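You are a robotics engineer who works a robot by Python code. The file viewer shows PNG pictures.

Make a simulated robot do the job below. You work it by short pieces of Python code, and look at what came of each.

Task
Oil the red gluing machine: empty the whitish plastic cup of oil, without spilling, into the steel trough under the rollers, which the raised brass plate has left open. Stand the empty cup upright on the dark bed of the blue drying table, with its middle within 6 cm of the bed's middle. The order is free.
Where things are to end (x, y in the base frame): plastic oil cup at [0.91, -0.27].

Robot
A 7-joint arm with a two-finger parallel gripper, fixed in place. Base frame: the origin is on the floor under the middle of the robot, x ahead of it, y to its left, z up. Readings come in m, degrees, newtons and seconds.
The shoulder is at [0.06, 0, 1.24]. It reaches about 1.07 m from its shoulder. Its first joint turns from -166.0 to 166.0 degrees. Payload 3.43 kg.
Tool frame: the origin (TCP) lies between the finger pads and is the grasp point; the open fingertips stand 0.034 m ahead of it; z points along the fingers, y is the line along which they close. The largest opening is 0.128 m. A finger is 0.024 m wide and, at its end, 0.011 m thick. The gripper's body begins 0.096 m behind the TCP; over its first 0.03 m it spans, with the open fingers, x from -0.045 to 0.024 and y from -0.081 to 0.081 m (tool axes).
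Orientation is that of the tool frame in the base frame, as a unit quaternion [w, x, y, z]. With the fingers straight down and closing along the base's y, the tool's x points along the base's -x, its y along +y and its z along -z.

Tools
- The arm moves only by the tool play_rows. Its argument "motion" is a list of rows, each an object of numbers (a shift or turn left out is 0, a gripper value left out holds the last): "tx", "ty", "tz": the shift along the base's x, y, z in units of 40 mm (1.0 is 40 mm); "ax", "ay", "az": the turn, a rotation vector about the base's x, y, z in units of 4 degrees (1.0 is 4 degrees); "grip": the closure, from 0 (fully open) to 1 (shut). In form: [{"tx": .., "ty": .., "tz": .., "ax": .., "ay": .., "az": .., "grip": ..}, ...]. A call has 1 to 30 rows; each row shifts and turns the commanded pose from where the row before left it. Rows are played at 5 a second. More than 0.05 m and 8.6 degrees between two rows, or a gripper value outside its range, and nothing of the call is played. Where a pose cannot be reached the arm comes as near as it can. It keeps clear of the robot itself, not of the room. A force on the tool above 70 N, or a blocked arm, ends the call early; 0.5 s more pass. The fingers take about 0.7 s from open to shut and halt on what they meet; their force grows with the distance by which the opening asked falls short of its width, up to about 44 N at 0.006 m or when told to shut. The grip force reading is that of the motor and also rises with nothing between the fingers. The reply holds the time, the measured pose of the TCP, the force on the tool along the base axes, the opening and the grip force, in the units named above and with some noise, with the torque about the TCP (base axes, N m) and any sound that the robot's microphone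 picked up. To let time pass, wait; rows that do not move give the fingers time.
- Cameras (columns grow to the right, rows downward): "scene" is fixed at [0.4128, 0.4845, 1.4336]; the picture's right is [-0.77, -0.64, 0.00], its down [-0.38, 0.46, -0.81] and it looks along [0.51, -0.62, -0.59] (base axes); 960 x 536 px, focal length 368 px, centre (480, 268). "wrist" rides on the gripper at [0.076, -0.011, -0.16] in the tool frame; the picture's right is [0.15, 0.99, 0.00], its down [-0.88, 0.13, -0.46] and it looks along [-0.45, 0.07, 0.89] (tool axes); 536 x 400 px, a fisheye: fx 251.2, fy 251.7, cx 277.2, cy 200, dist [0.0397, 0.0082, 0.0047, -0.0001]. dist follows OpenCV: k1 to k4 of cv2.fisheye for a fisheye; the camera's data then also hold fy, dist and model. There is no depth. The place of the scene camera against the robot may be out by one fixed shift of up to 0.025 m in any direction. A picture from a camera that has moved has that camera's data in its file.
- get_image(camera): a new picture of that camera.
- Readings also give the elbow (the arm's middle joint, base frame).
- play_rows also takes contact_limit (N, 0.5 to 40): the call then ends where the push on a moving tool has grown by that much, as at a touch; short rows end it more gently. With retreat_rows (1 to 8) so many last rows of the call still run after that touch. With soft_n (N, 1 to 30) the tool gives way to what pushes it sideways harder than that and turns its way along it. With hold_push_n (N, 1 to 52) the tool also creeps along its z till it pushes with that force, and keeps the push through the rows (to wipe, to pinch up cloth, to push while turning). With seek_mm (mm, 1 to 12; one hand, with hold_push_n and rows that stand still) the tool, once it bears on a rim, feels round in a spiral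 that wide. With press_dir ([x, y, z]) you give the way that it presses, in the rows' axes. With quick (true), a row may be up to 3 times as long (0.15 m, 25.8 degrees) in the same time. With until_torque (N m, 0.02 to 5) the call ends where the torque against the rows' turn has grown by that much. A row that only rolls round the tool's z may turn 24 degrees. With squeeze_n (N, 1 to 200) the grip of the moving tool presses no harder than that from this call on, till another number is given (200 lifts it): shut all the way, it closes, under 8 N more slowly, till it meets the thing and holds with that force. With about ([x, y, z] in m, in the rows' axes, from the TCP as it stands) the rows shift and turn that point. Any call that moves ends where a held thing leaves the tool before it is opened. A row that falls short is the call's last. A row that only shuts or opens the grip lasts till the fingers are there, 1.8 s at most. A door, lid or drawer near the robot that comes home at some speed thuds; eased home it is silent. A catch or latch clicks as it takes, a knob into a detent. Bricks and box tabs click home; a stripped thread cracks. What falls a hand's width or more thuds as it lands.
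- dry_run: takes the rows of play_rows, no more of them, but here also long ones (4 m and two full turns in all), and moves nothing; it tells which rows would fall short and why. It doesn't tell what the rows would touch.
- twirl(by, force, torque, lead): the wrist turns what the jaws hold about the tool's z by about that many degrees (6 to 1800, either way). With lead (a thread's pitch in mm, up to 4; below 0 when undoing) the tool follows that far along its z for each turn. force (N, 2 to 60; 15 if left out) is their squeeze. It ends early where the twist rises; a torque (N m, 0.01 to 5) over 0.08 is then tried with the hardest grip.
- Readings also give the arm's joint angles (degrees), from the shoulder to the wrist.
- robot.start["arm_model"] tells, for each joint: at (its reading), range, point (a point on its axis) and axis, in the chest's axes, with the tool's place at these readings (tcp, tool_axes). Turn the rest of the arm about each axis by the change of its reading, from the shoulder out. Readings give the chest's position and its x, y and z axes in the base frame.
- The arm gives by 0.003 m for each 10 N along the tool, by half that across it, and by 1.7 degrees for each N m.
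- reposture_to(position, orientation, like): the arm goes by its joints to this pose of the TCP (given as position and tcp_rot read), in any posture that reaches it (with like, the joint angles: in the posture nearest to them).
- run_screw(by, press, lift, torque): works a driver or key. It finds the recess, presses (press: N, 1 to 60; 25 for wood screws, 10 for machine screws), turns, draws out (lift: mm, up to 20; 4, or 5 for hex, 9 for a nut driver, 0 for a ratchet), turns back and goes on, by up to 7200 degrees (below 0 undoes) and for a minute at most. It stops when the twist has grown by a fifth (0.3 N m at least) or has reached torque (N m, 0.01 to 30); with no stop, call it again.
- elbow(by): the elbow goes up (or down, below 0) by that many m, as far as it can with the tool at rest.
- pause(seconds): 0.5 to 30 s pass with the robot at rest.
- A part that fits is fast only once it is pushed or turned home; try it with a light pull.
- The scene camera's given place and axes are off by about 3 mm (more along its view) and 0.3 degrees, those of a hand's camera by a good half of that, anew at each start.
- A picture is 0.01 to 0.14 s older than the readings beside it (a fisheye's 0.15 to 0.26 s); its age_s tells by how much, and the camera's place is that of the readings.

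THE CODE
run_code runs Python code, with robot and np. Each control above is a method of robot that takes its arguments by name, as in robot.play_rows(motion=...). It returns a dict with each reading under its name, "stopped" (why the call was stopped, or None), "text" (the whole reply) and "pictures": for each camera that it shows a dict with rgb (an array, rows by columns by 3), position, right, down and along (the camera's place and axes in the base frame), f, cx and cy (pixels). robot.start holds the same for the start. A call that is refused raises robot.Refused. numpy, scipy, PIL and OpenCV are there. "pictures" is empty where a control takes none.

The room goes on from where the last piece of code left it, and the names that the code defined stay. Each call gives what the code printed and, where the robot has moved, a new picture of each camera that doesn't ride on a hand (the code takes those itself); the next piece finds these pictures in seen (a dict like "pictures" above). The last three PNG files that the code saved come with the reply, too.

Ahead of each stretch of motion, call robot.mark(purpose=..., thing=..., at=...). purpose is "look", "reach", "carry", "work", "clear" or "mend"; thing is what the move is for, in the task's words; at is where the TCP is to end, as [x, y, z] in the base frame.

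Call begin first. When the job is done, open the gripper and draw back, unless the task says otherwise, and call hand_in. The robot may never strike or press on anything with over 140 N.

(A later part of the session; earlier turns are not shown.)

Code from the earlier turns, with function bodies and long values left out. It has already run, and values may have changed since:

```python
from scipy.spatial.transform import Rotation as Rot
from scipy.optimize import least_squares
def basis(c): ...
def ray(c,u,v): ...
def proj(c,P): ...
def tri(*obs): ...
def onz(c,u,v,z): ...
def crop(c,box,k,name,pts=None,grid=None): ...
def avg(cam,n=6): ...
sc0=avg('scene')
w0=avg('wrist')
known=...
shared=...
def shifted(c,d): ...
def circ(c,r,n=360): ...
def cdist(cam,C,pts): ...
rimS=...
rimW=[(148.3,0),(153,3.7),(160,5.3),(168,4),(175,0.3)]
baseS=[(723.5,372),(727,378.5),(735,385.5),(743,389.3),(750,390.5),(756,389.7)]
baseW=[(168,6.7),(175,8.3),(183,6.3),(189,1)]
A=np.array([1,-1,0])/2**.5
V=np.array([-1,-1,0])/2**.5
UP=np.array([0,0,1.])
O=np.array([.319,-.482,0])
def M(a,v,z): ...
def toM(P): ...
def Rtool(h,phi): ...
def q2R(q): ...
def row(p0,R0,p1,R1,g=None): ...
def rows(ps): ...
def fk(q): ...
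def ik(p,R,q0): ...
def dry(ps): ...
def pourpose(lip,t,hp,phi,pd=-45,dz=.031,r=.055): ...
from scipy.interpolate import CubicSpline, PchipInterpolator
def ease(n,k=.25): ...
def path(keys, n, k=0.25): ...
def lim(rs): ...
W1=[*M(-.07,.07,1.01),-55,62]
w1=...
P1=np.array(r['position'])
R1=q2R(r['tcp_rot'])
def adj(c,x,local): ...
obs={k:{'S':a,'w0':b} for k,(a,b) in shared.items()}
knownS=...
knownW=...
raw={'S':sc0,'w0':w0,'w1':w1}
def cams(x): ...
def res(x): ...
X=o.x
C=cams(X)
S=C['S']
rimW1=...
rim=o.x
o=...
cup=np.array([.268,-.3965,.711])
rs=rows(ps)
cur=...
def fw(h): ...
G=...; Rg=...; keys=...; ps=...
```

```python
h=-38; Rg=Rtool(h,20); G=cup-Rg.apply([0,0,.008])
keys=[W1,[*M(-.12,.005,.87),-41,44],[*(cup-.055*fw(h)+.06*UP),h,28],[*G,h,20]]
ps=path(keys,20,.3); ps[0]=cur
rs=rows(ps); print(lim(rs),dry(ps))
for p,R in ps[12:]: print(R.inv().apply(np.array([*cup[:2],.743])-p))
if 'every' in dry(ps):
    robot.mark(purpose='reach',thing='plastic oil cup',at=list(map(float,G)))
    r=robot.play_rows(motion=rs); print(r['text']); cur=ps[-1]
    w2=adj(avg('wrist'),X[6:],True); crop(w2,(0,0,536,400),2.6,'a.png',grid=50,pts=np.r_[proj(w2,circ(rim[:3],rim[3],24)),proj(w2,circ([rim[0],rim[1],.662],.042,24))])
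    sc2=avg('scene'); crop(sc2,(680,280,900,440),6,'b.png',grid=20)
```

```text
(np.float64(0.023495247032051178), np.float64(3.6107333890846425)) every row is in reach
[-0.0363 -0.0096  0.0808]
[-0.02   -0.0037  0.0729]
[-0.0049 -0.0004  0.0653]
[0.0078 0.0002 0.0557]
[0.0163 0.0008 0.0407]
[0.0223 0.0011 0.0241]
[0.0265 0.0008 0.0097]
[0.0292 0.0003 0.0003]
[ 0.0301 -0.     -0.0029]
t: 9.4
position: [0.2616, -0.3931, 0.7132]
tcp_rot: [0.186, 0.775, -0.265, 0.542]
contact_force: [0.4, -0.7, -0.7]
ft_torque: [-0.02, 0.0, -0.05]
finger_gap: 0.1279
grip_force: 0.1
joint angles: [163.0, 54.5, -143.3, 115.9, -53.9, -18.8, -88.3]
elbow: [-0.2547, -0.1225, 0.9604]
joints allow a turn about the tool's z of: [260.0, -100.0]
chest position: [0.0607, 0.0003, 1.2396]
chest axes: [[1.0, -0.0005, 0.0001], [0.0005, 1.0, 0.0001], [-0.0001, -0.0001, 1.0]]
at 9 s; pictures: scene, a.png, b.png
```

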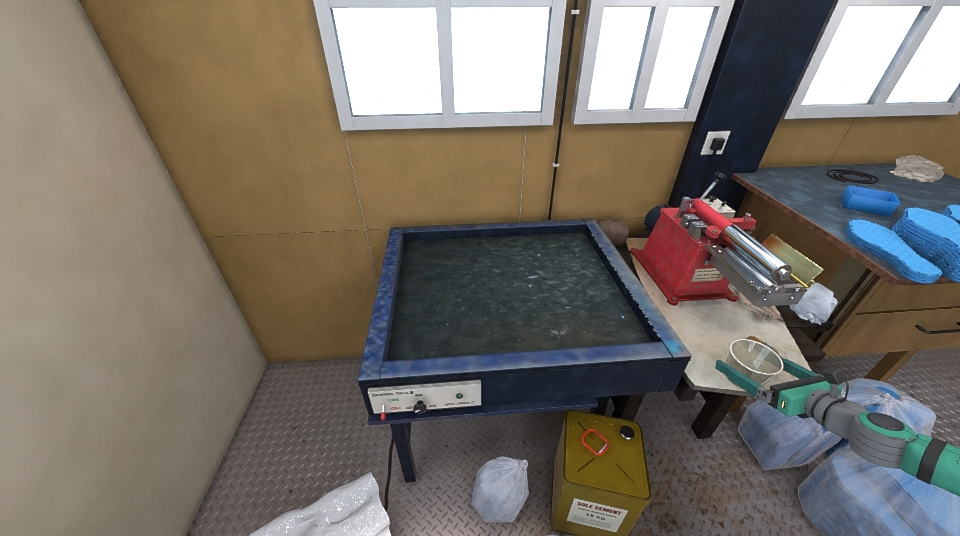

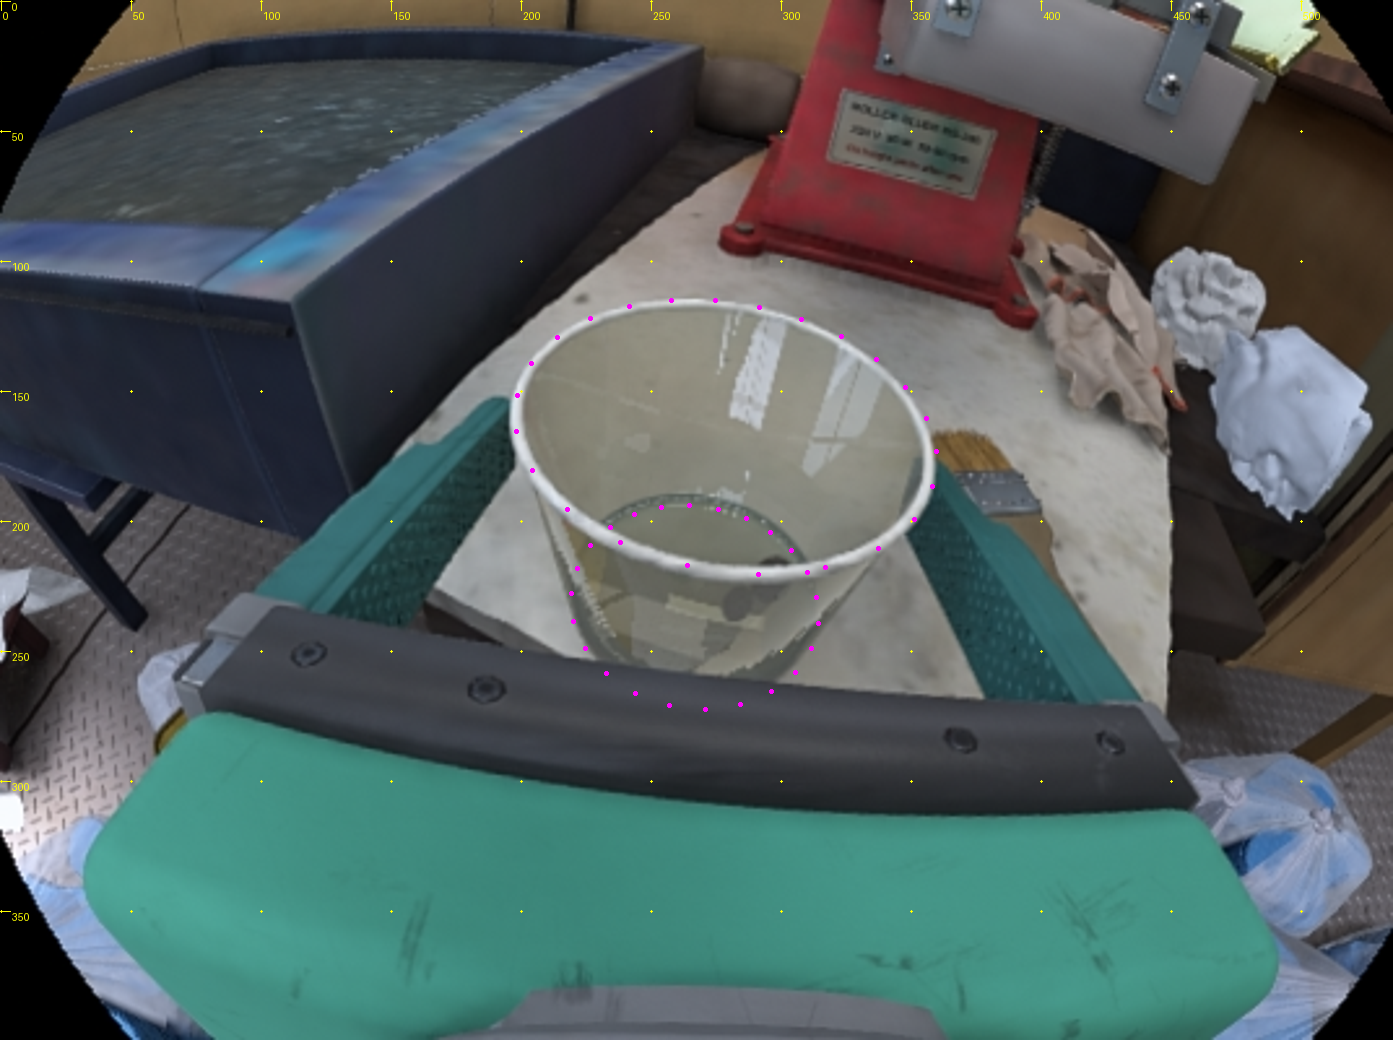

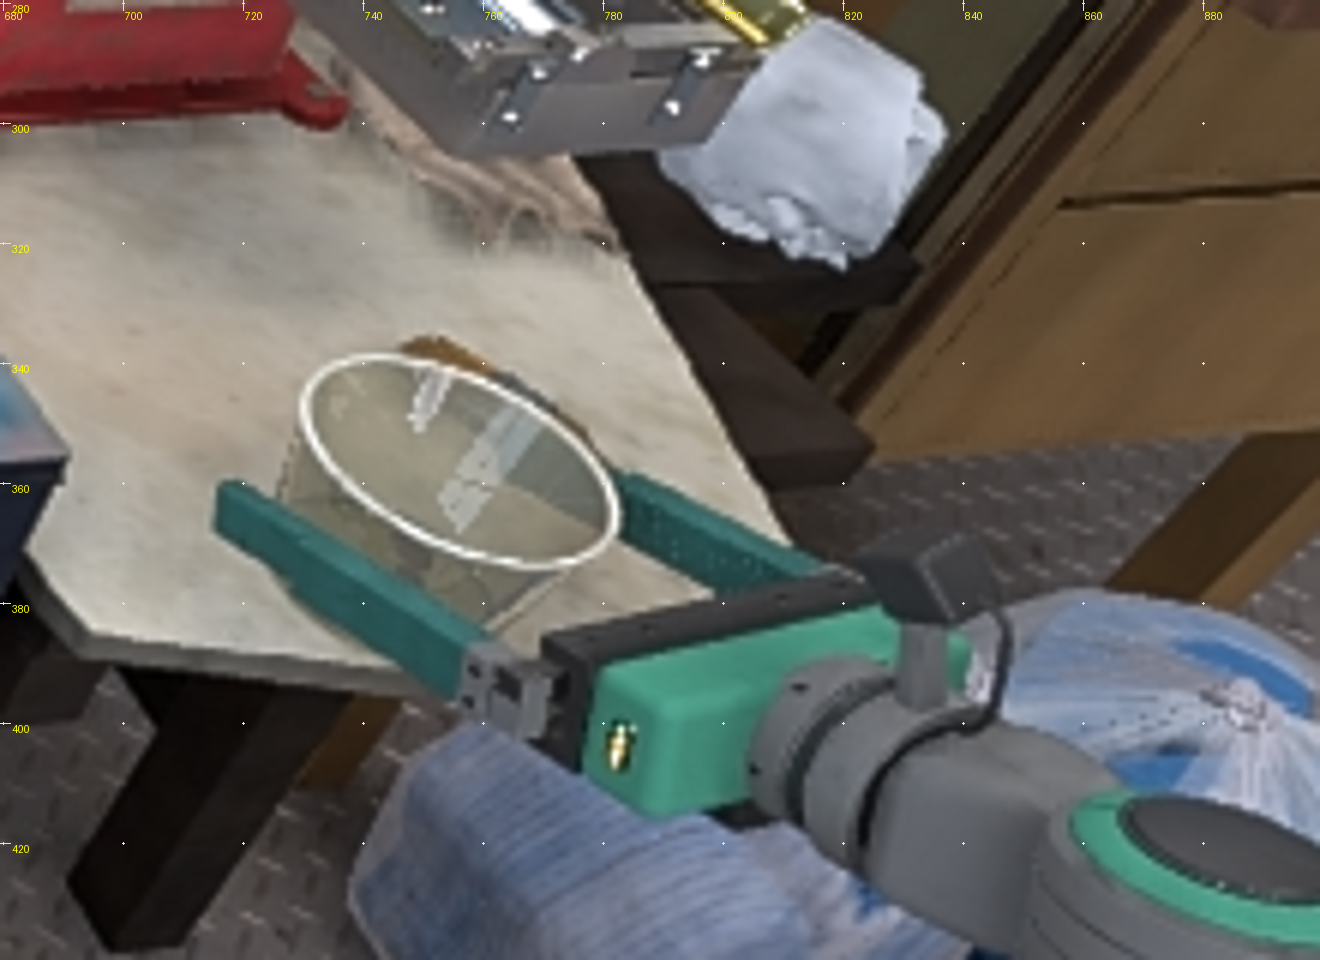

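```python
r=robot.play_rows(motion=[dict(grip=1.0)],squeeze_n=12); print(r['text'])
w3=adj(avg('wrist'),X[6:],True); crop(w3,(150,90,410,290),5,'a.png',grid=20,pts=np.r_[proj(w3,circ(rim[:3],rim[3],24)),proj(w3,circ([rim[0],rim[1],.672],.042,24))])
```

```text
t: 12.0
position: [0.2616, -0.3913, 0.7138]
tcp_rot: [0.187, 0.774, -0.267, 0.543]
contact_force: [-0.4, -0.5, 0.4]
mean force: [-0.01, -0.15, 0.22]
ft_torque: [0.0, 0.03, 0.0]
finger_gap: 0.0954
grip_force: 6.9
joint angles: [163.2, 54.4, -143.5, 116.0, -54.0, -19.1, -88.2]
elbow: [-0.2519, -0.1183, 0.957]
joints allow a turn about the tool's z of: [260.0, -100.0]
chest position: [0.0606, 0.0004, 1.2396]
chest axes: [[1.0, -0.0006, 0.0002], [0.0006, 1.0, 0.0], [-0.0002, 0.0, 1.0]]
at 12 s; pictures: scene, a.png
```

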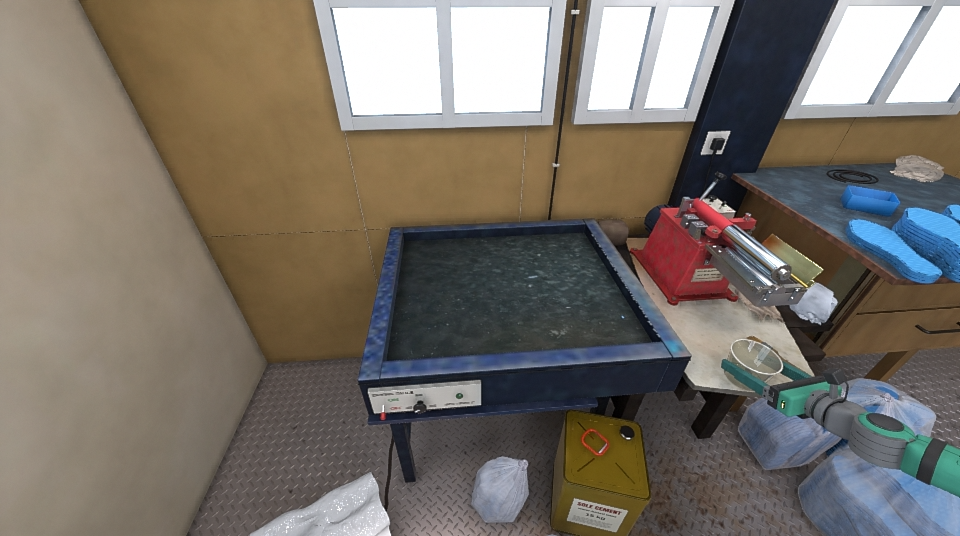

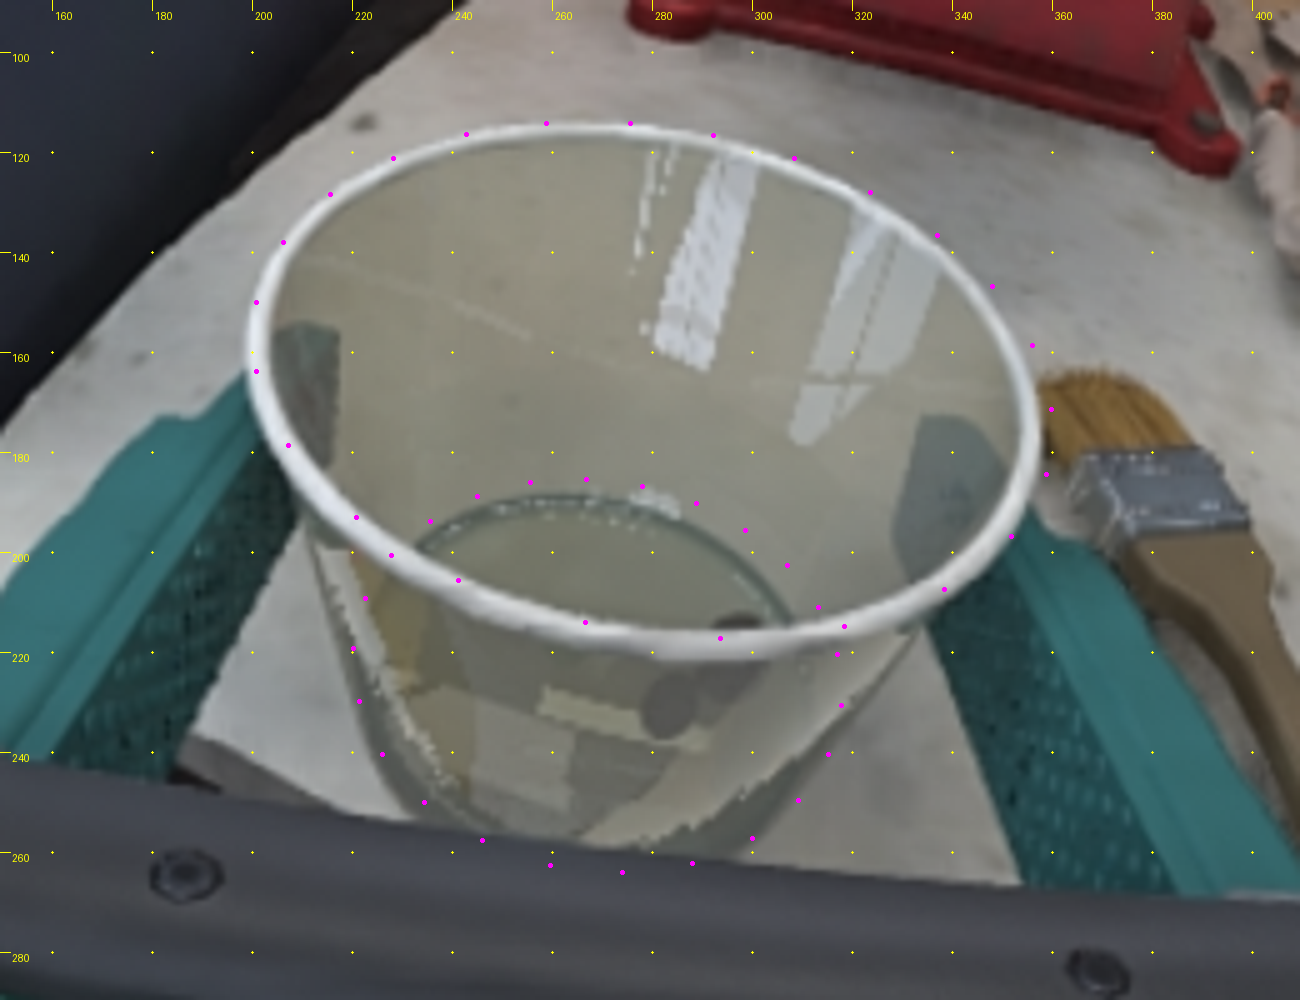

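```python
r=robot.pause(seconds=.5); print(r['text'])
w3=adj(avg('wrist'),X[6:],True); crop(w3,(150,90,410,290),5,'a.png',grid=20,pts=np.r_[proj(w3,circ(rim[:3],rim[3],24))])
```

```text
t: 12.5
position: [0.2619, -0.3912, 0.7138]
tcp_rot: [0.187, 0.774, -0.267, 0.543]
contact_force: [-1.3, -0.2, 1.5]
mean force: [-0.26, -0.39, 0.02]
ft_torque: [0.02, 0.02, 0.0]
finger_gap: 0.0948
grip_force: 10.1
joint angles: [163.2, 54.4, -143.5, 116.0, -54.0, -19.1, -88.2]
elbow: [-0.2519, -0.1183, 0.957]
chest position: [0.0607, 0.0004, 1.2396]
chest axes: [[1.0, 0.0, 0.0002], [0.0, 1.0, 0.0], [-0.0002, 0.0, 1.0]]
at 12 s; pictures: scene, a.png
```

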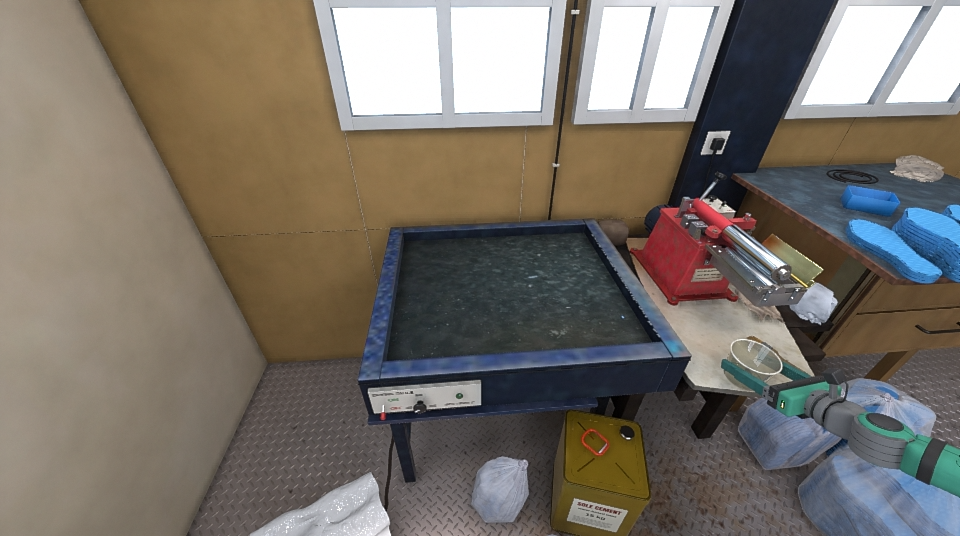

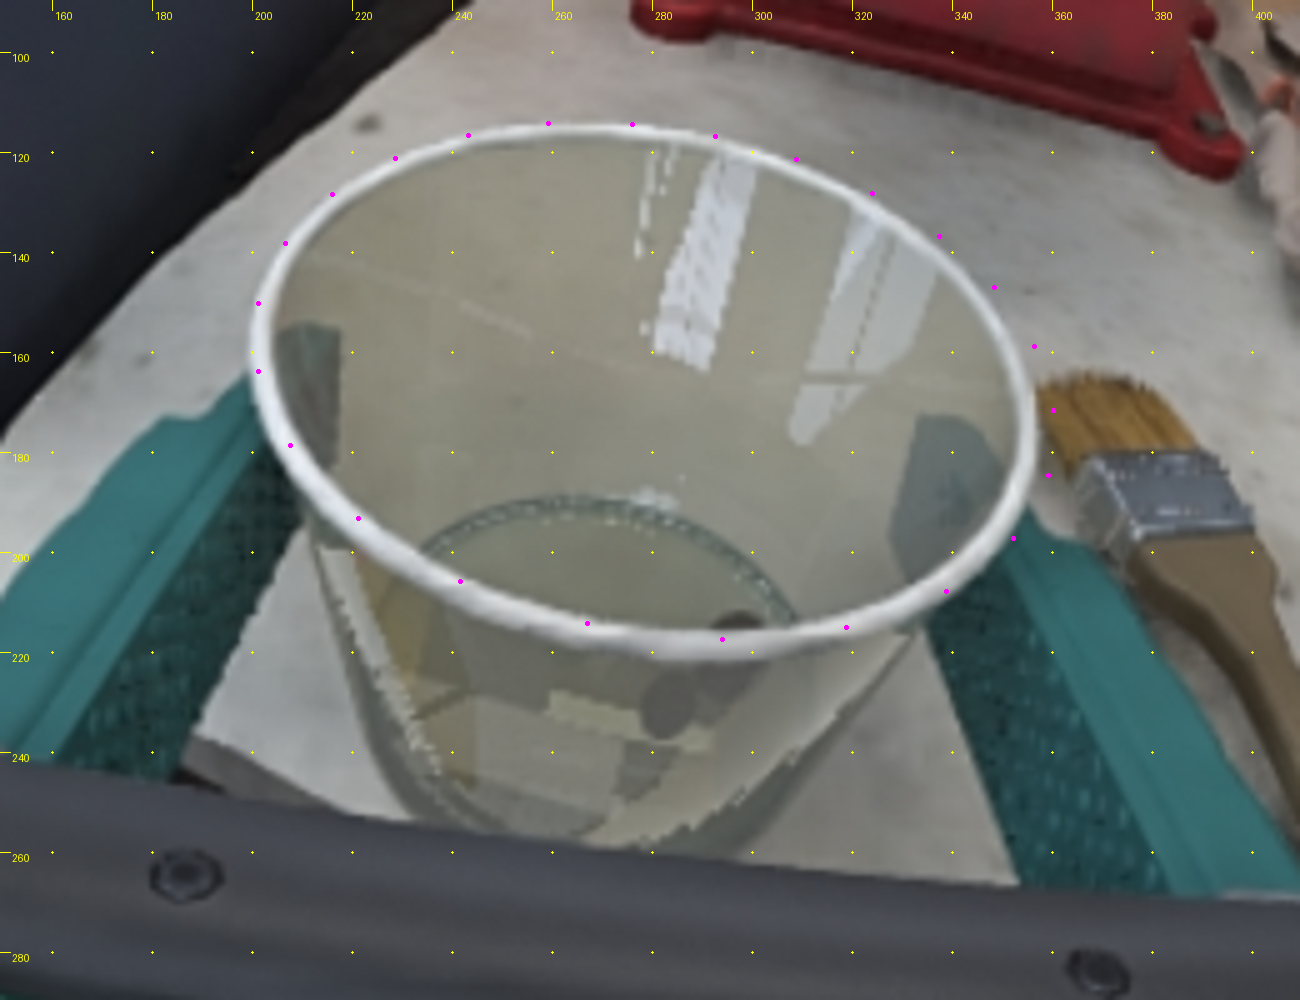

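```python
Rc=Rtool(0,20).inv()   # level cup frame -> tool frame
c0=np.array([0,0,.008])
def cuppts():
    L=[circ([0,0,z],r,72) for z,r in zip(np.linspace(-.05,.03,9),np.linspace(.0425,.0525,9))]+[circ([0,0,.032],.0555,72)]
    return c0+Rc.apply(np.vstack(L))
def box(x,y,z,n=(4,3,14)): return np.array([[a,b,c] for a in np.linspace(*x,n[0]) for b in np.linspace(*y,n[1]) for c in np.linspace(*z,n[2])])
fing=np.vstack([box((-.012,.012),(sg*.0475,sg*.0585),(0,.034)) for sg in(-1,1)]+[box((-.012,.012),(sg*.0475,sg*.066),(-.096,.003)) for sg in(-1,1)])
body=np.vstack([box((-.045,.03),(-.085,.085),(-.17,-.096),(5,9,4)),box((-.05,.05),(-.05,.05),(-.3,-.17),(4,4,4)),box((.05,.1),(-.035,.015),(-.2,-.145),(3,3,3))])
CP=cuppts()
def obst(P):
    Q=np.c_[(P-O)@A,(P-O)@V,P[:,2]]
    def bx(lo,hi): return np.linalg.norm(np.maximum(0,np.maximum(np.array(lo)-Q,Q-np.array(hi))),axis=1).min()
    da=np.maximum(0,np.maximum(-.003-Q[:,0],Q[:,0]-.42)); rol=np.hypot(da,np.maximum(0,np.hypot(Q[:,1]-.0445,Q[:,2]-.906)-.0235)).min()
    a=np.array([.12,.867]);b=np.array([.142,.914]); t=np.clip((Q[:,1:]-a)@(b-a)/((b-a)@(b-a)),0,1)
    da=np.maximum(0,np.maximum(0-Q[:,0],Q[:,0]-.175)); pl=(np.hypot(da,np.linalg.norm(Q[:,1:]-a-t[:,None]*(b-a),axis=1))-.002).min()
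    return np.array([rol,pl,bx([-.012,-.02,.8],[.19,.123,.875]),bx([.19,-.035,.66],[.45,.135,.95])])
def clear(p,R): return [ (obst(p+R.apply(Z))*1000).round(0) for Z in (CP,fing,body)]
def pp(lip,t,hp):
    Rt=Rot.from_rotvec(-V*np.radians(t)); R=Rt*Rtool(hp,20)
    return (lip-Rt.apply(.053*A+.032*UP)-R.apply(c0),R)
for hp in(-70,-76):
  for t,z in((0,1.03),(20,1.0),(45,.965),(55,.948),(65,.932),(75,.925),(85,.922),(100,.922),(115,.924)):
    p,R=pp(M(.09,.091,z),t,hp); print(hp,t,z,toM(p),*clear(p,R))
```

```text
-70 0 1.03 [0.0302 0.0878 1.0007] [ 19.  33.  73. 109.] [ 48.  62. 103. 113.] [ 84. 125. 118. 222.]
-70 20 1.0 [0.0238 0.0878 0.993 ] [  6.  22.  52. 109.] [ 25.  54.  79. 115.] [101. 149. 132. 212.]
-70 45 0.965 [0.027  0.0878 0.9866] [ 0. 19. 39. 99.] [  6.  51.  60. 123.] [115. 167. 148. 180.]
-70 55 0.948 [0.0317 0.0878 0.9802] [ 0. 17. 35. 99.] [  0.  47.  51. 126.] [116. 168. 149. 160.]
-70 65 0.932 [0.0382 0.0878 0.9738] [ 0. 17. 32. 99.] [  0.  43.  44. 128.] [116. 169. 150. 139.]
-70 75 0.925 [0.0463 0.0878 0.9752] [ 2. 22. 39. 99.] [  0.  47.  45. 123.] [114. 168. 151. 121.]
-70 85 0.922 [0.0556 0.0878 0.979 ] [  4.  22.  45. 100.] [  0.  51.  47. 115.] [109. 164. 146. 104.]
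-70 100 0.922 [0.0716 0.0878 0.986 ] [ 4. 22. 45. 94.] [ 1. 58. 55. 97.] [100. 155. 136.  80.]
-70 115 0.924 [0.0888 0.0878 0.9906] [ 5. 23. 47. 80.] [10. 63. 64. 77.] [ 76. 140. 123.  50.]
-76 0 1.03 [0.0306 0.0871 1.0007] [ 19.  33.  73. 109.] [ 49.  62. 103. 109.] [ 81. 131. 117. 209.]
-76 20 1.0 [0.0241 0.0871 0.9928] [  6.  22.  52. 109.] [ 24.  56.  78. 111.] [ 98. 154. 127. 200.]
-76 45 0.965 [0.0273 0.0871 0.9863] [ 0. 19. 39. 99.] [  3.  55.  57. 120.] [110. 171. 139. 168.]
-76 55 0.948 [0.0319 0.0871 0.9799] [ 0. 17. 35. 99.] [  0.  51.  48. 123.] [110. 171. 139. 149.]
-76 65 0.932 [0.0384 0.0871 0.9735] [ 0. 17. 32. 99.] [  0.  48.  40. 125.] [110. 172. 138. 129.]
-76 75 0.925 [0.0463 0.0871 0.9748] [ 2. 21. 39. 99.] [  0.  53.  41. 121.] [106. 170. 140. 112.]
-76 85 0.922 [0.0557 0.0871 0.9787] [  4.  22.  45. 100.] [  0.  56.  43. 112.] [102. 166. 134.  96.]
-76 100 0.922 [0.0715 0.0871 0.9856] [ 4. 22. 45. 94.] [ 0. 63. 51. 94.] [ 93. 158. 125.  73.]
-76 115 0.924 [0.0886 0.0871 0.9902] [ 5. 23. 47. 80.] [ 8. 69. 60. 73.] [ 72. 143. 112.  43.]
at 12 s; pictures: none, as the robot has not moved
```

```python
def pp(lip,t,hp,pd):
    f=fw(pd); Rt=Rot.from_rotvec(np.cross(UP,f)*np.radians(t)); R=Rt*Rtool(hp,20)
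    return (lip-Rt.apply(.053*f+.032*UP)-R.apply(c0),R)
TS=(20,35,45,55,65,75,85,95,105,110,115)
for pd,hp,a in((-45,-65,.08),(-45,-72,.08),(-40,-65,.08),(-40,-70,.08),(-37,-65,.08),(-40,-68,.07)):
    zs=[]
    for t in TS:
        z=.915
        while min(c.min() for c in clear(*pp(M(a,.094,z),t,hp,pd)))<8: z+=.001
        zs.append(round(z,3))
    q=[cur,(M(-.105,-.02,.76),Rg),(M(-.11,0.0,.82),Rg),(M(-.105,0.035,.9),Rtool(-46,20)),(M(-.075,0.075,.975),Rtool(-58,20))]+[pp(M(a,.094,z),t,hp,pd) for t,z in zip(TS,zs)]
    print(pd,hp,a,zs,len(q)-1,dry(q))
```

```text
-45 -65 0.08 [1.001, 0.985, 0.972, 0.959, 0.947, 0.939, 0.934, 0.928, 0.925, 0.925, 0.925] 15 would fall short: row 15 (row 15: joint 6, 7 at its end (1 is at the shoulder); short by 0.003 m and 3.0 degrees; another posture of the arm reaches the last pose)
-45 -72 0.08 [1.001, 0.985, 0.972, 0.96, 0.951, 0.942, 0.937, 0.932, 0.927, 0.925, 0.925] 15 every row is in reach
-40 -65 0.08 [0.998, 0.98, 0.966, 0.958, 0.949, 0.941, 0.936, 0.93, 0.925, 0.925, 0.925] 15 every row is in reach
-40 -70 0.08 [0.998, 0.98, 0.967, 0.959, 0.951, 0.942, 0.937, 0.932, 0.926, 0.925, 0.925] 15 every row is in reach
-37 -65 0.08 [0.995, 0.976, 0.966, 0.958, 0.949, 0.941, 0.935, 0.93, 0.925, 0.925, 0.925] 15 every row is in reach
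-40 -68 0.07 [0.998, 0.98, 0.967, 0.959, 0.95, 0.942, 0.936, 0.931, 0.926, 0.925, 0.925] 15 every row is in reach
at 12 s; pictures: scene
```

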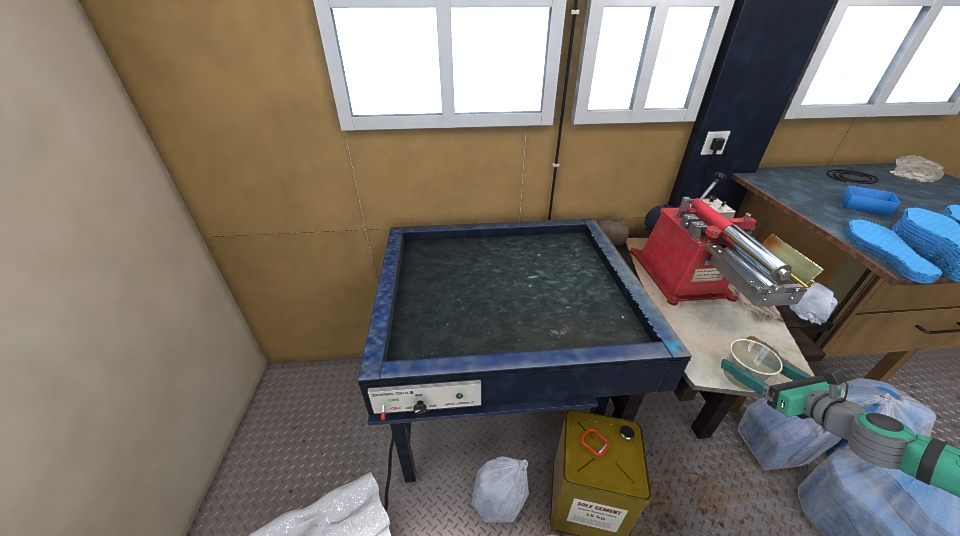

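```python
pd,hp=-41,-68
def Rtilt(h,t): return Rot.from_rotvec(np.cross(UP,fw(pd+h-hp))*np.radians(t))*Rtool(h,20)
def path2(keys,n,k=.25):
    K=np.array(keys,float); d=np.diff(K,axis=0)
    L=np.maximum(np.linalg.norm(d[:,:3],axis=1)/.04,np.linalg.norm(d[:,3:5],axis=1)/8); u=np.r_[0,np.cumsum(L)]/L.sum()
    f=PchipInterpolator(u,K)
    return [(f(t)[:3],Rtilt(*f(t)[3:5])) for t in ease(n,k)]
pe=pp(M(.08,.094,.998),25,hp,pd)
keys=[[*G,-38,0],[*M(-.108,-.02,.765),-38,0],[*M(-.112,.025,.88),-44,0],[*M(-.08,.07,.975),-58,0],[*M(-.03,.09,1.0),-66,8],[*pe[0],hp,25]]
ps=path2(keys,29,.22); ps[0]=cur
rs=rows(ps); print(lim(rs),dry(ps),[min(c.min() for c in clear(*p)) for p in ps])
ZT=PchipInterpolator([25,35,45,55,65,75,85,95,105,115],[.998,.984,.970,.960,.951,.943,.937,.932,.928,.927])
print(dry(ps[::2]+[pp(M(.08,.094,float(ZT(t))),t,hp,pd) for t in TS[1:]]))
if 'every' in dry(ps) and min(min(c.min() for c in clear(*p)) for p in ps)>=10:
    robot.mark(purpose='carry',thing='plastic oil cup',at=list(map(float,pe[0])))
    r=robot.play_rows(motion=rs,squeeze_n=10); print(r['text']); cur=ps[-1]; print(cur[0])
    w4=adj(avg('wrist'),X[6:],True); crop(w4,(0,0,536,400),2.6,'a.png',grid=50)
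    crop(w4,(150,90,410,290),5,'c.png',grid=20)
    sc2=avg('scene'); crop(sc2,(700,170,920,330),6,'b.png',grid=20)
```

```text
(np.float64(0.019677846076434528), np.float64(3.971248397667932)) every row is in reach [np.float64(64.0), np.float64(62.0), np.float64(57.0), np.float64(49.0), np.float64(40.0), np.float64(34.0), np.float64(34.0), np.float64(36.0), np.float64(38.0), np.float64(39.0), np.float64(39.0), np.float64(42.0), np.float64(44.0), np.float64(43.0), np.float64(42.0), np.float64(40.0), np.float64(38.0), np.float64(35.0), np.float64(30.0), np.float64(24.0), np.float64(18.0), np.float64(17.0), np.float64(16.0), np.float64(16.0), np.float64(16.0), np.float64(15.0), np.float64(14.0), np.float64(13.0), np.float64(12.0), np.float64(12.0)]
every row is in reach
t: 18.4
position: [0.2598, -0.5588, 0.9955]
tcp_rot: [0.29, 0.787, -0.462, 0.29]
contact_force: [0.9, 0.0, -1.1]
ft_torque: [0.0, 0.01, 0.01]
finger_gap: 0.0947
grip_force: 9.2
joint angles: [125.4, 95.3, -105.7, 131.3, 33.1, -73.6, -98.4]
elbow: [-0.1579, -0.377, 1.2708]
joints allow a turn about the tool's z of: [360.0, -70.0]
chest position: [0.0606, 0.0004, 1.2396]
chest axes: [[1.0, 0.0, 0.0001], [0.0, 1.0, 0.0001], [-0.0001, -0.0001, 1.0]]
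[ 0.2612 -0.5589  0.9967]
at 18 s; pictures: scene, a.png, c.png, b.png
```

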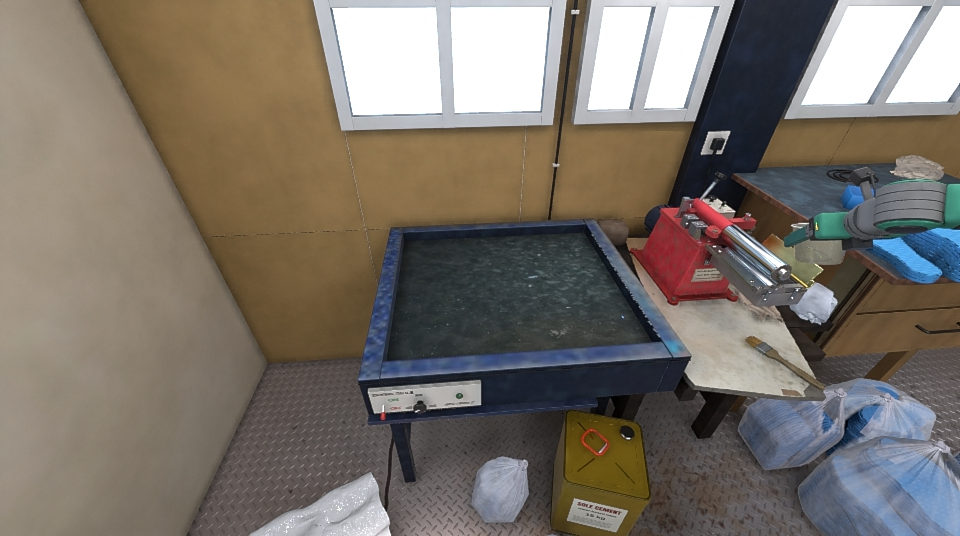

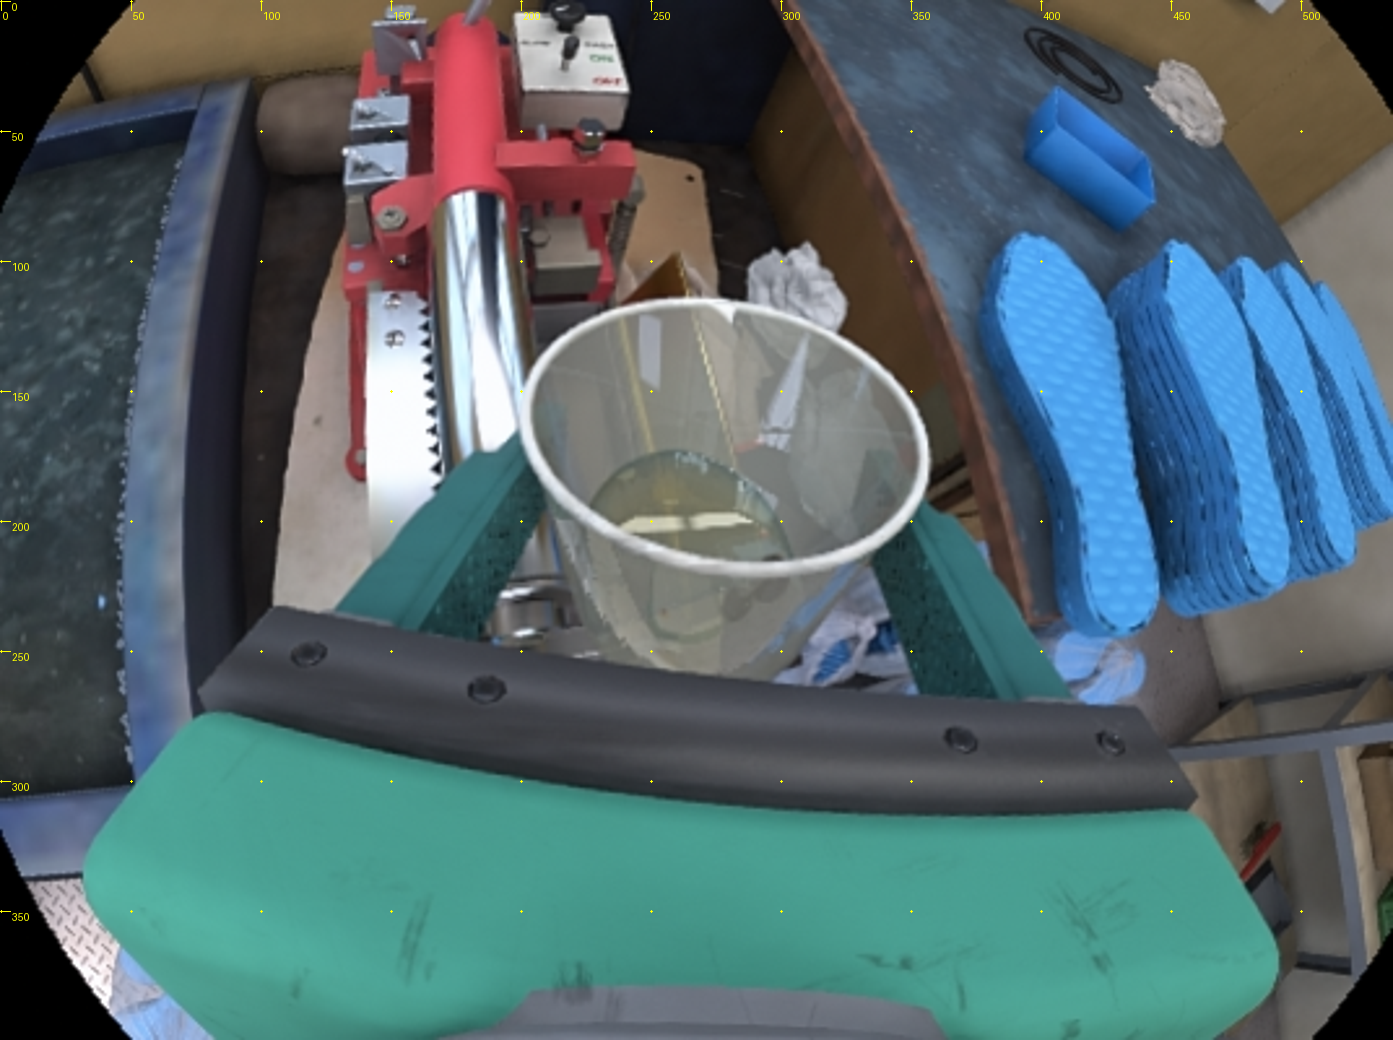

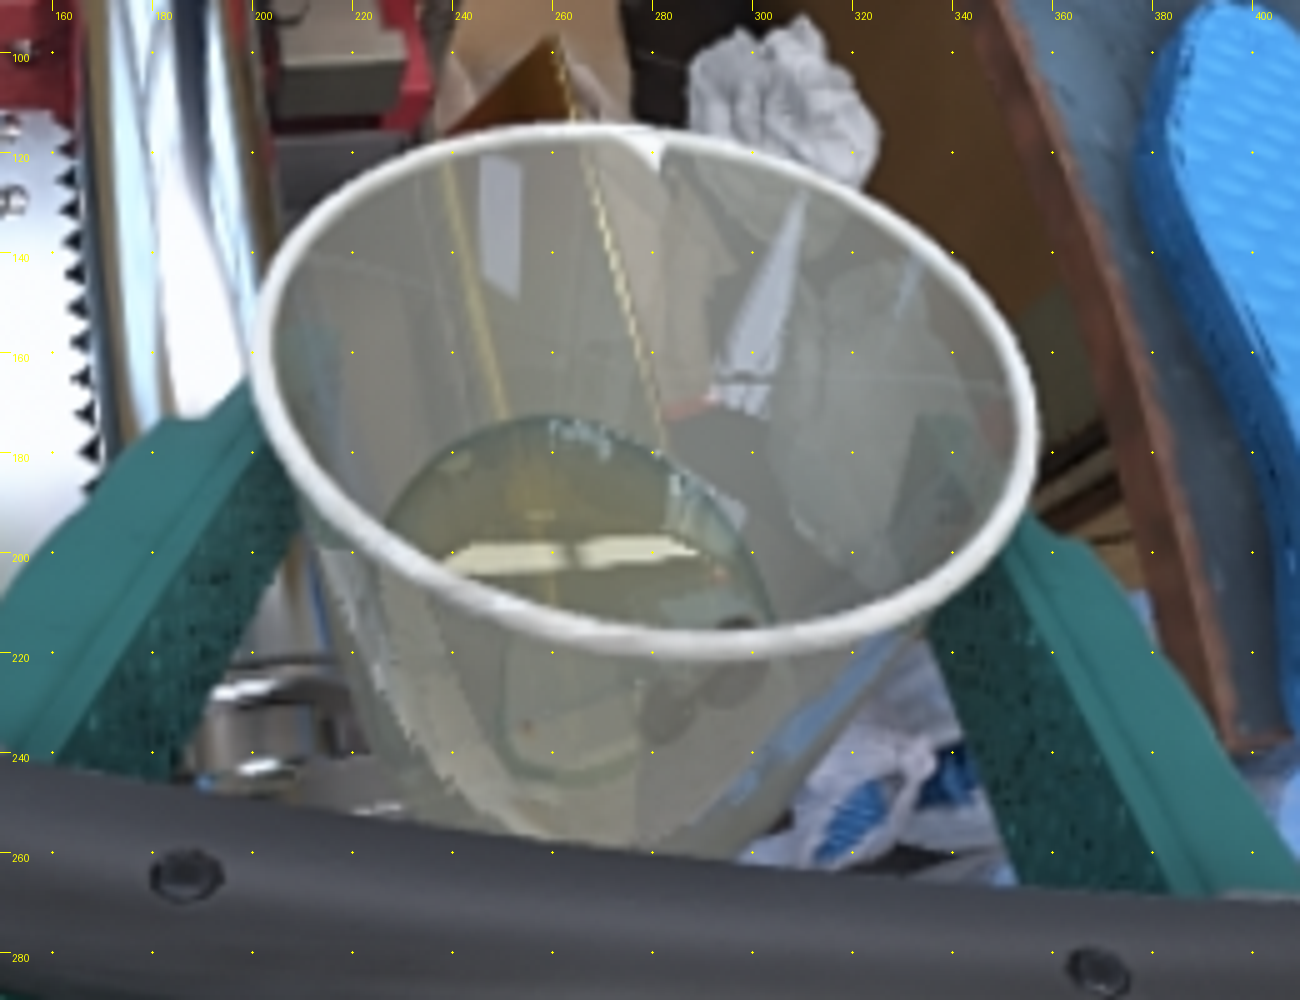

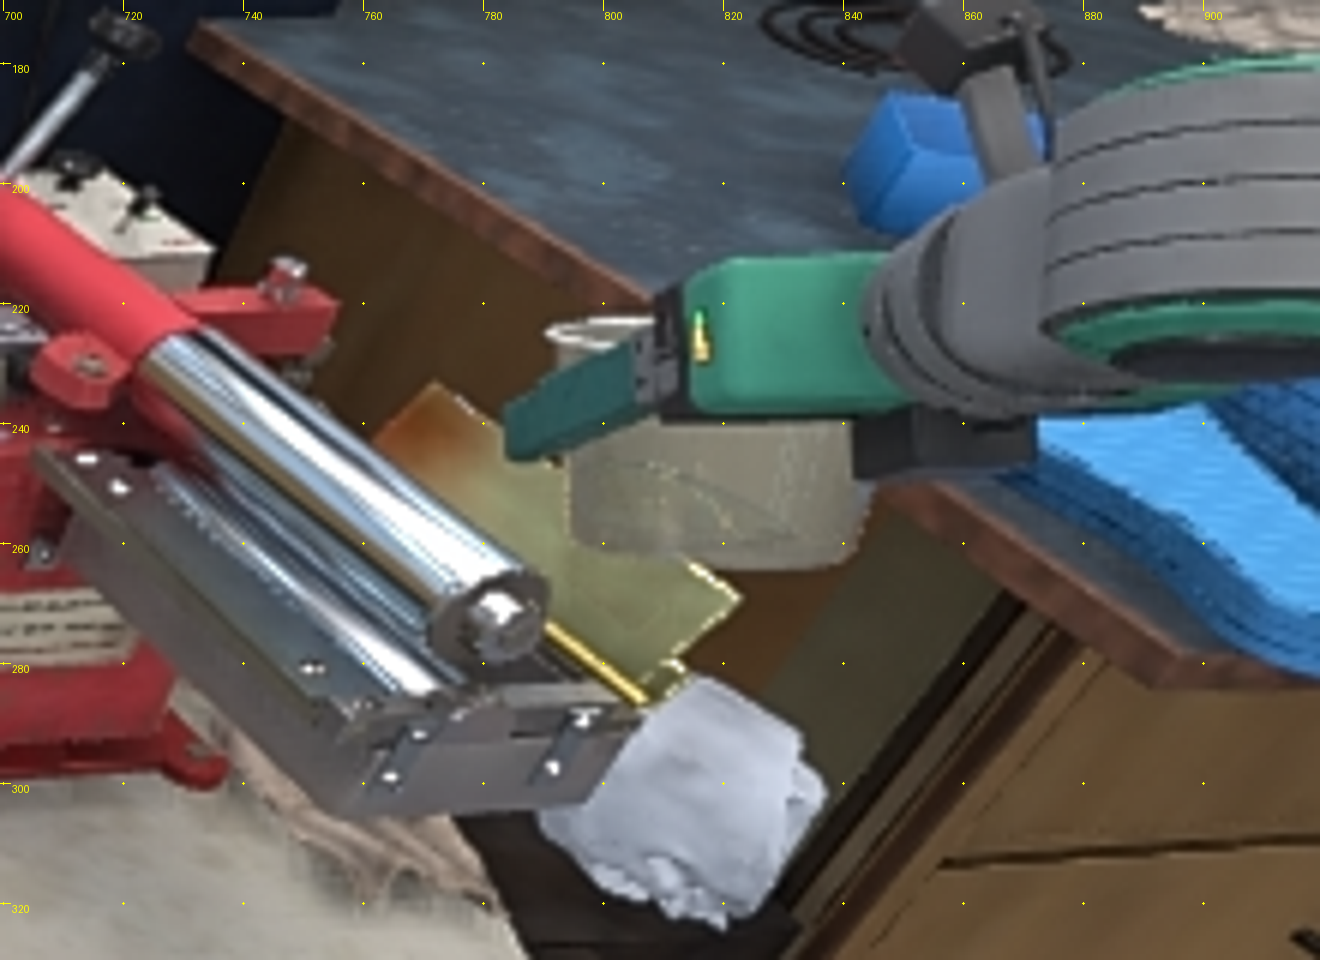

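```python
def overlay(c,r):
    P=np.array(r['position']);R=q2R(r['tcp_rot'])
    rimp=P+R.apply(c0+Rc.apply(circ([0,0,.032],.0527,360))); lip=rimp[rimp[:,2].argmin()]
    ax=R.apply(Rc.apply(UP)); print('lip',toM(lip),'tilt',np.degrees(np.arccos(ax[2])))
    L=[rimp[::15],[[*lip[:2],z] for z in np.arange(lip[2],.81,-.01)],[M(a,.0665,.906) for a in np.arange(.02,.19,.02)],[M(a,.0225,.906) for a in np.arange(.02,.19,.02)],[M(a,.112,.855) for a in np.arange(.02,.19,.02)],[M(.1719,.1416,.9137),M(.1858,-.0013,.8711),M(.1622,0,.8711),M(.2095,.0024,.9068)]]
    return proj(c,np.vstack(L))
crop(w4,(120,40,380,270),5,'a.png',grid=20,pts=overlay(w4,r))
print(toM(tri((S,747.5,213.5),(w4,226.5,48))[0]),toM(tri((S,756,220),(w4,243.5,63))[0]))
print(toM(tri((S,720,175),(S,720,175.001))[0]) if 0 else '', [toM(onz(S,720,175,z)) for z in (.97,.99,1.01)])
```

```text
lip [0.0787 0.0948 0.997 ] tilt 24.88907972878445
[0.233  0.101  0.9427] [0.22   0.124  0.9279]
 [array([0.4434, 0.1448, 0.97  ]), array([0.3972, 0.1065, 0.99  ]), array([0.3511, 0.0682, 1.01  ])]
at 18 s; pictures: a.png
```

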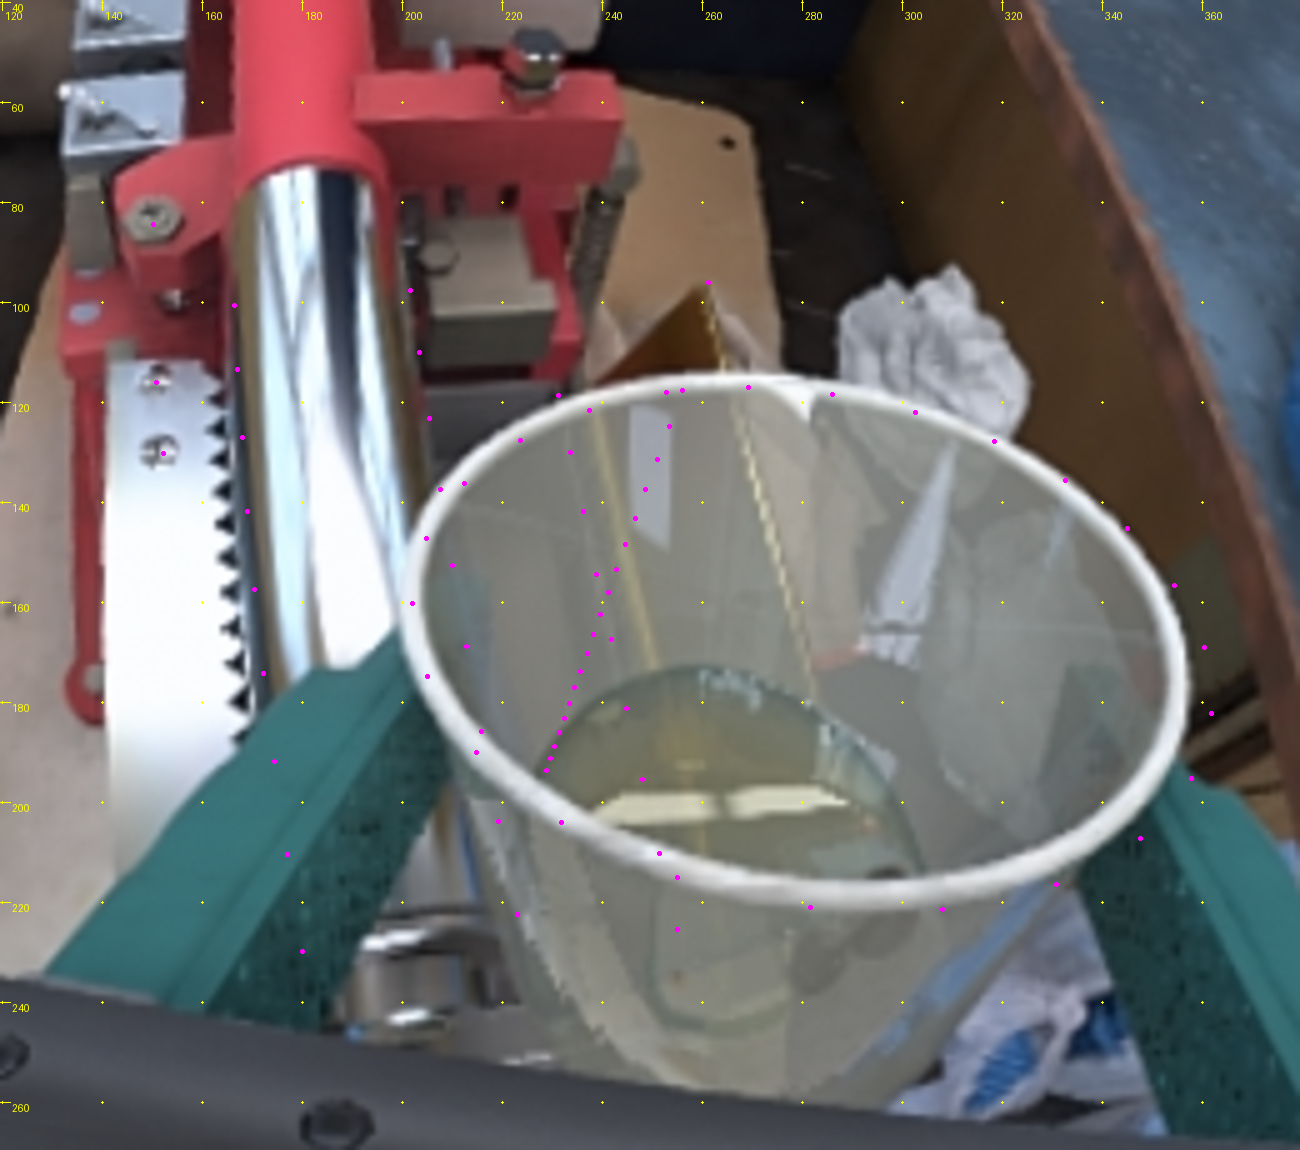

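```python
AT=PchipInterpolator([25,65,85,112],[.08,.094,.094,.084])
def PP(t): return pp(M(float(AT(t)),.0935,float(ZT(t))+.001),t,hp,pd)
st1=[1.5,3,4.5,5,5,5,4.5,3.5,2.5,2,1.7,1.5]+[1.3]*12
st2=[1.3]*5+[1.6,2,2.3,2.5,2.5,2.5,2.5,2.5,2.3,1.8,1.2,.6]
t1=25+np.cumsum(st1); t2=t1[-1]+np.cumsum(st2); print(t1[-1],t2[-1])
pa=[cur]+[PP(t) for t in t1]; pb=[pa[-1]]+[PP(t) for t in t2]
d=dry((pa+pb[1:])[::2]+[pb[-1]]); cl=[min(c.min() for c in clear(*p)) for p in pa+pb]; print(d,min(cl),lim(rows(pa)),lim(rows(pb)))
if 'every' in d and min(cl)>=7:
    ra,rb=rows(pa),rows(pb)
    robot.mark(purpose='work',thing='cup of oil into the steel trough',at=list(map(float,pb[-1][0])))
    r1=robot.play_rows(motion=ra); wa=robot.get_image(camera='wrist')['pictures']['wrist']
    if r1['stopped'] is None:
        r2=robot.play_rows(motion=rb); wb=robot.get_image(camera='wrist')['pictures']['wrist']; cur=pb[-1]
        r=robot.pause(seconds=2)
    print(r1['text']);print(r2['text']);print(r['text'])
    wa=adj(wa,X[6:],True); crop(wa,(120,40,380,290),4,'a.png',grid=20); overlay(wa,r1)
    w5=adj(avg('wrist',3),X[6:],True); crop(w5,(0,0,536,400),2.6,'b.png'); overlay(w5,r)
    crop(r1['pictures']['scene'],(680,150,900,330),6,'c.png')
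```

```text
80.29999999999997 111.09999999999997
every row is in reach 9.0 (np.float64(0.003920292442773483), np.float64(4.999999999999998)) (np.float64(0.0019452114892341593), np.float64(2.5000000000000218))
t: 23.6
position: [0.2915, -0.5873, 0.9944]
tcp_rot: [0.18, 0.887, -0.395, -0.159]
contact_force: [0.5, -1.4, -0.1]
ft_torque: [0.0, -0.06, -0.02]
finger_gap: 0.0947
grip_force: 9.2
joint angles: [97.2, 103.3, -108.6, 90.3, 88.0, -94.9, -141.3]
elbow: [0.0458, -0.4289, 1.3265]
joints allow a turn about the tool's z of: [310.0, -30.0]
chest position: [0.0606, 0.0004, 1.2396]
chest axes: [[1.0, -0.0001, 0.0002], [0.0001, 1.0, 0.0001], [-0.0002, -0.0001, 1.0]]
t: 27.6
position: [0.3109, -0.6015, 0.9938]
tcp_rot: [0.098, 0.853, -0.319, -0.4]
contact_force: [-0.5, -0.3, -0.1]
ft_torque: [-0.01, 0.01, 0.0]
finger_gap: 0.0947
grip_force: 9.3
joint angles: [77.1, 97.4, -120.7, 55.1, 96.9, -115.5, -168.5]
elbow: [0.1898, -0.4148, 1.2757]
joints allow a turn about the tool's z of: [340.0, 0.0]
chest position: [0.0607, 0.0003, 1.2395]
chest axes: [[1.0, 0.0, 0.0001], [0.0, 1.0, 0.0002], [-0.0001, -0.0002, 1.0]]
t: 29.8
position: [0.3107, -0.6015, 0.9938]
tcp_rot: [0.098, 0.853, -0.319, -0.4]
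contact_force: [0.0, 0.6, -0.2]
mean force: [0.03, -0.01, -0.1]
ft_torque: [-0.01, 0.01, -0.03]
finger_gap: 0.0947
grip_force: 9.0
joint angles: [77.1, 97.4, -120.7, 55.1, 96.9, -115.5, -168.5]
elbow: [0.1898, -0.4148, 1.2757]
chest position: [0.0607, 0.0004, 1.2395]
chest axes: [[1.0, 0.0, 0.0001], [0.0, 1.0, 0.0001], [-0.0001, -0.0001, 1.0]]
lip [0.0941 0.0944 0.9409] tilt 80.14158308931565
lip [0.0849 0.0933 0.9279] tilt 110.92871399707337
Traceback (most recent call last):
  File "code21", line 18, in <module>
    crop(r1['pictures']['scene'],(680,150,900,330),6,'c.png')
         ~~~~~~~~~~~~~~^^^^^^^^^
KeyError: 'scene'
at 31 s; pictures: scene, a.png, b.png
```

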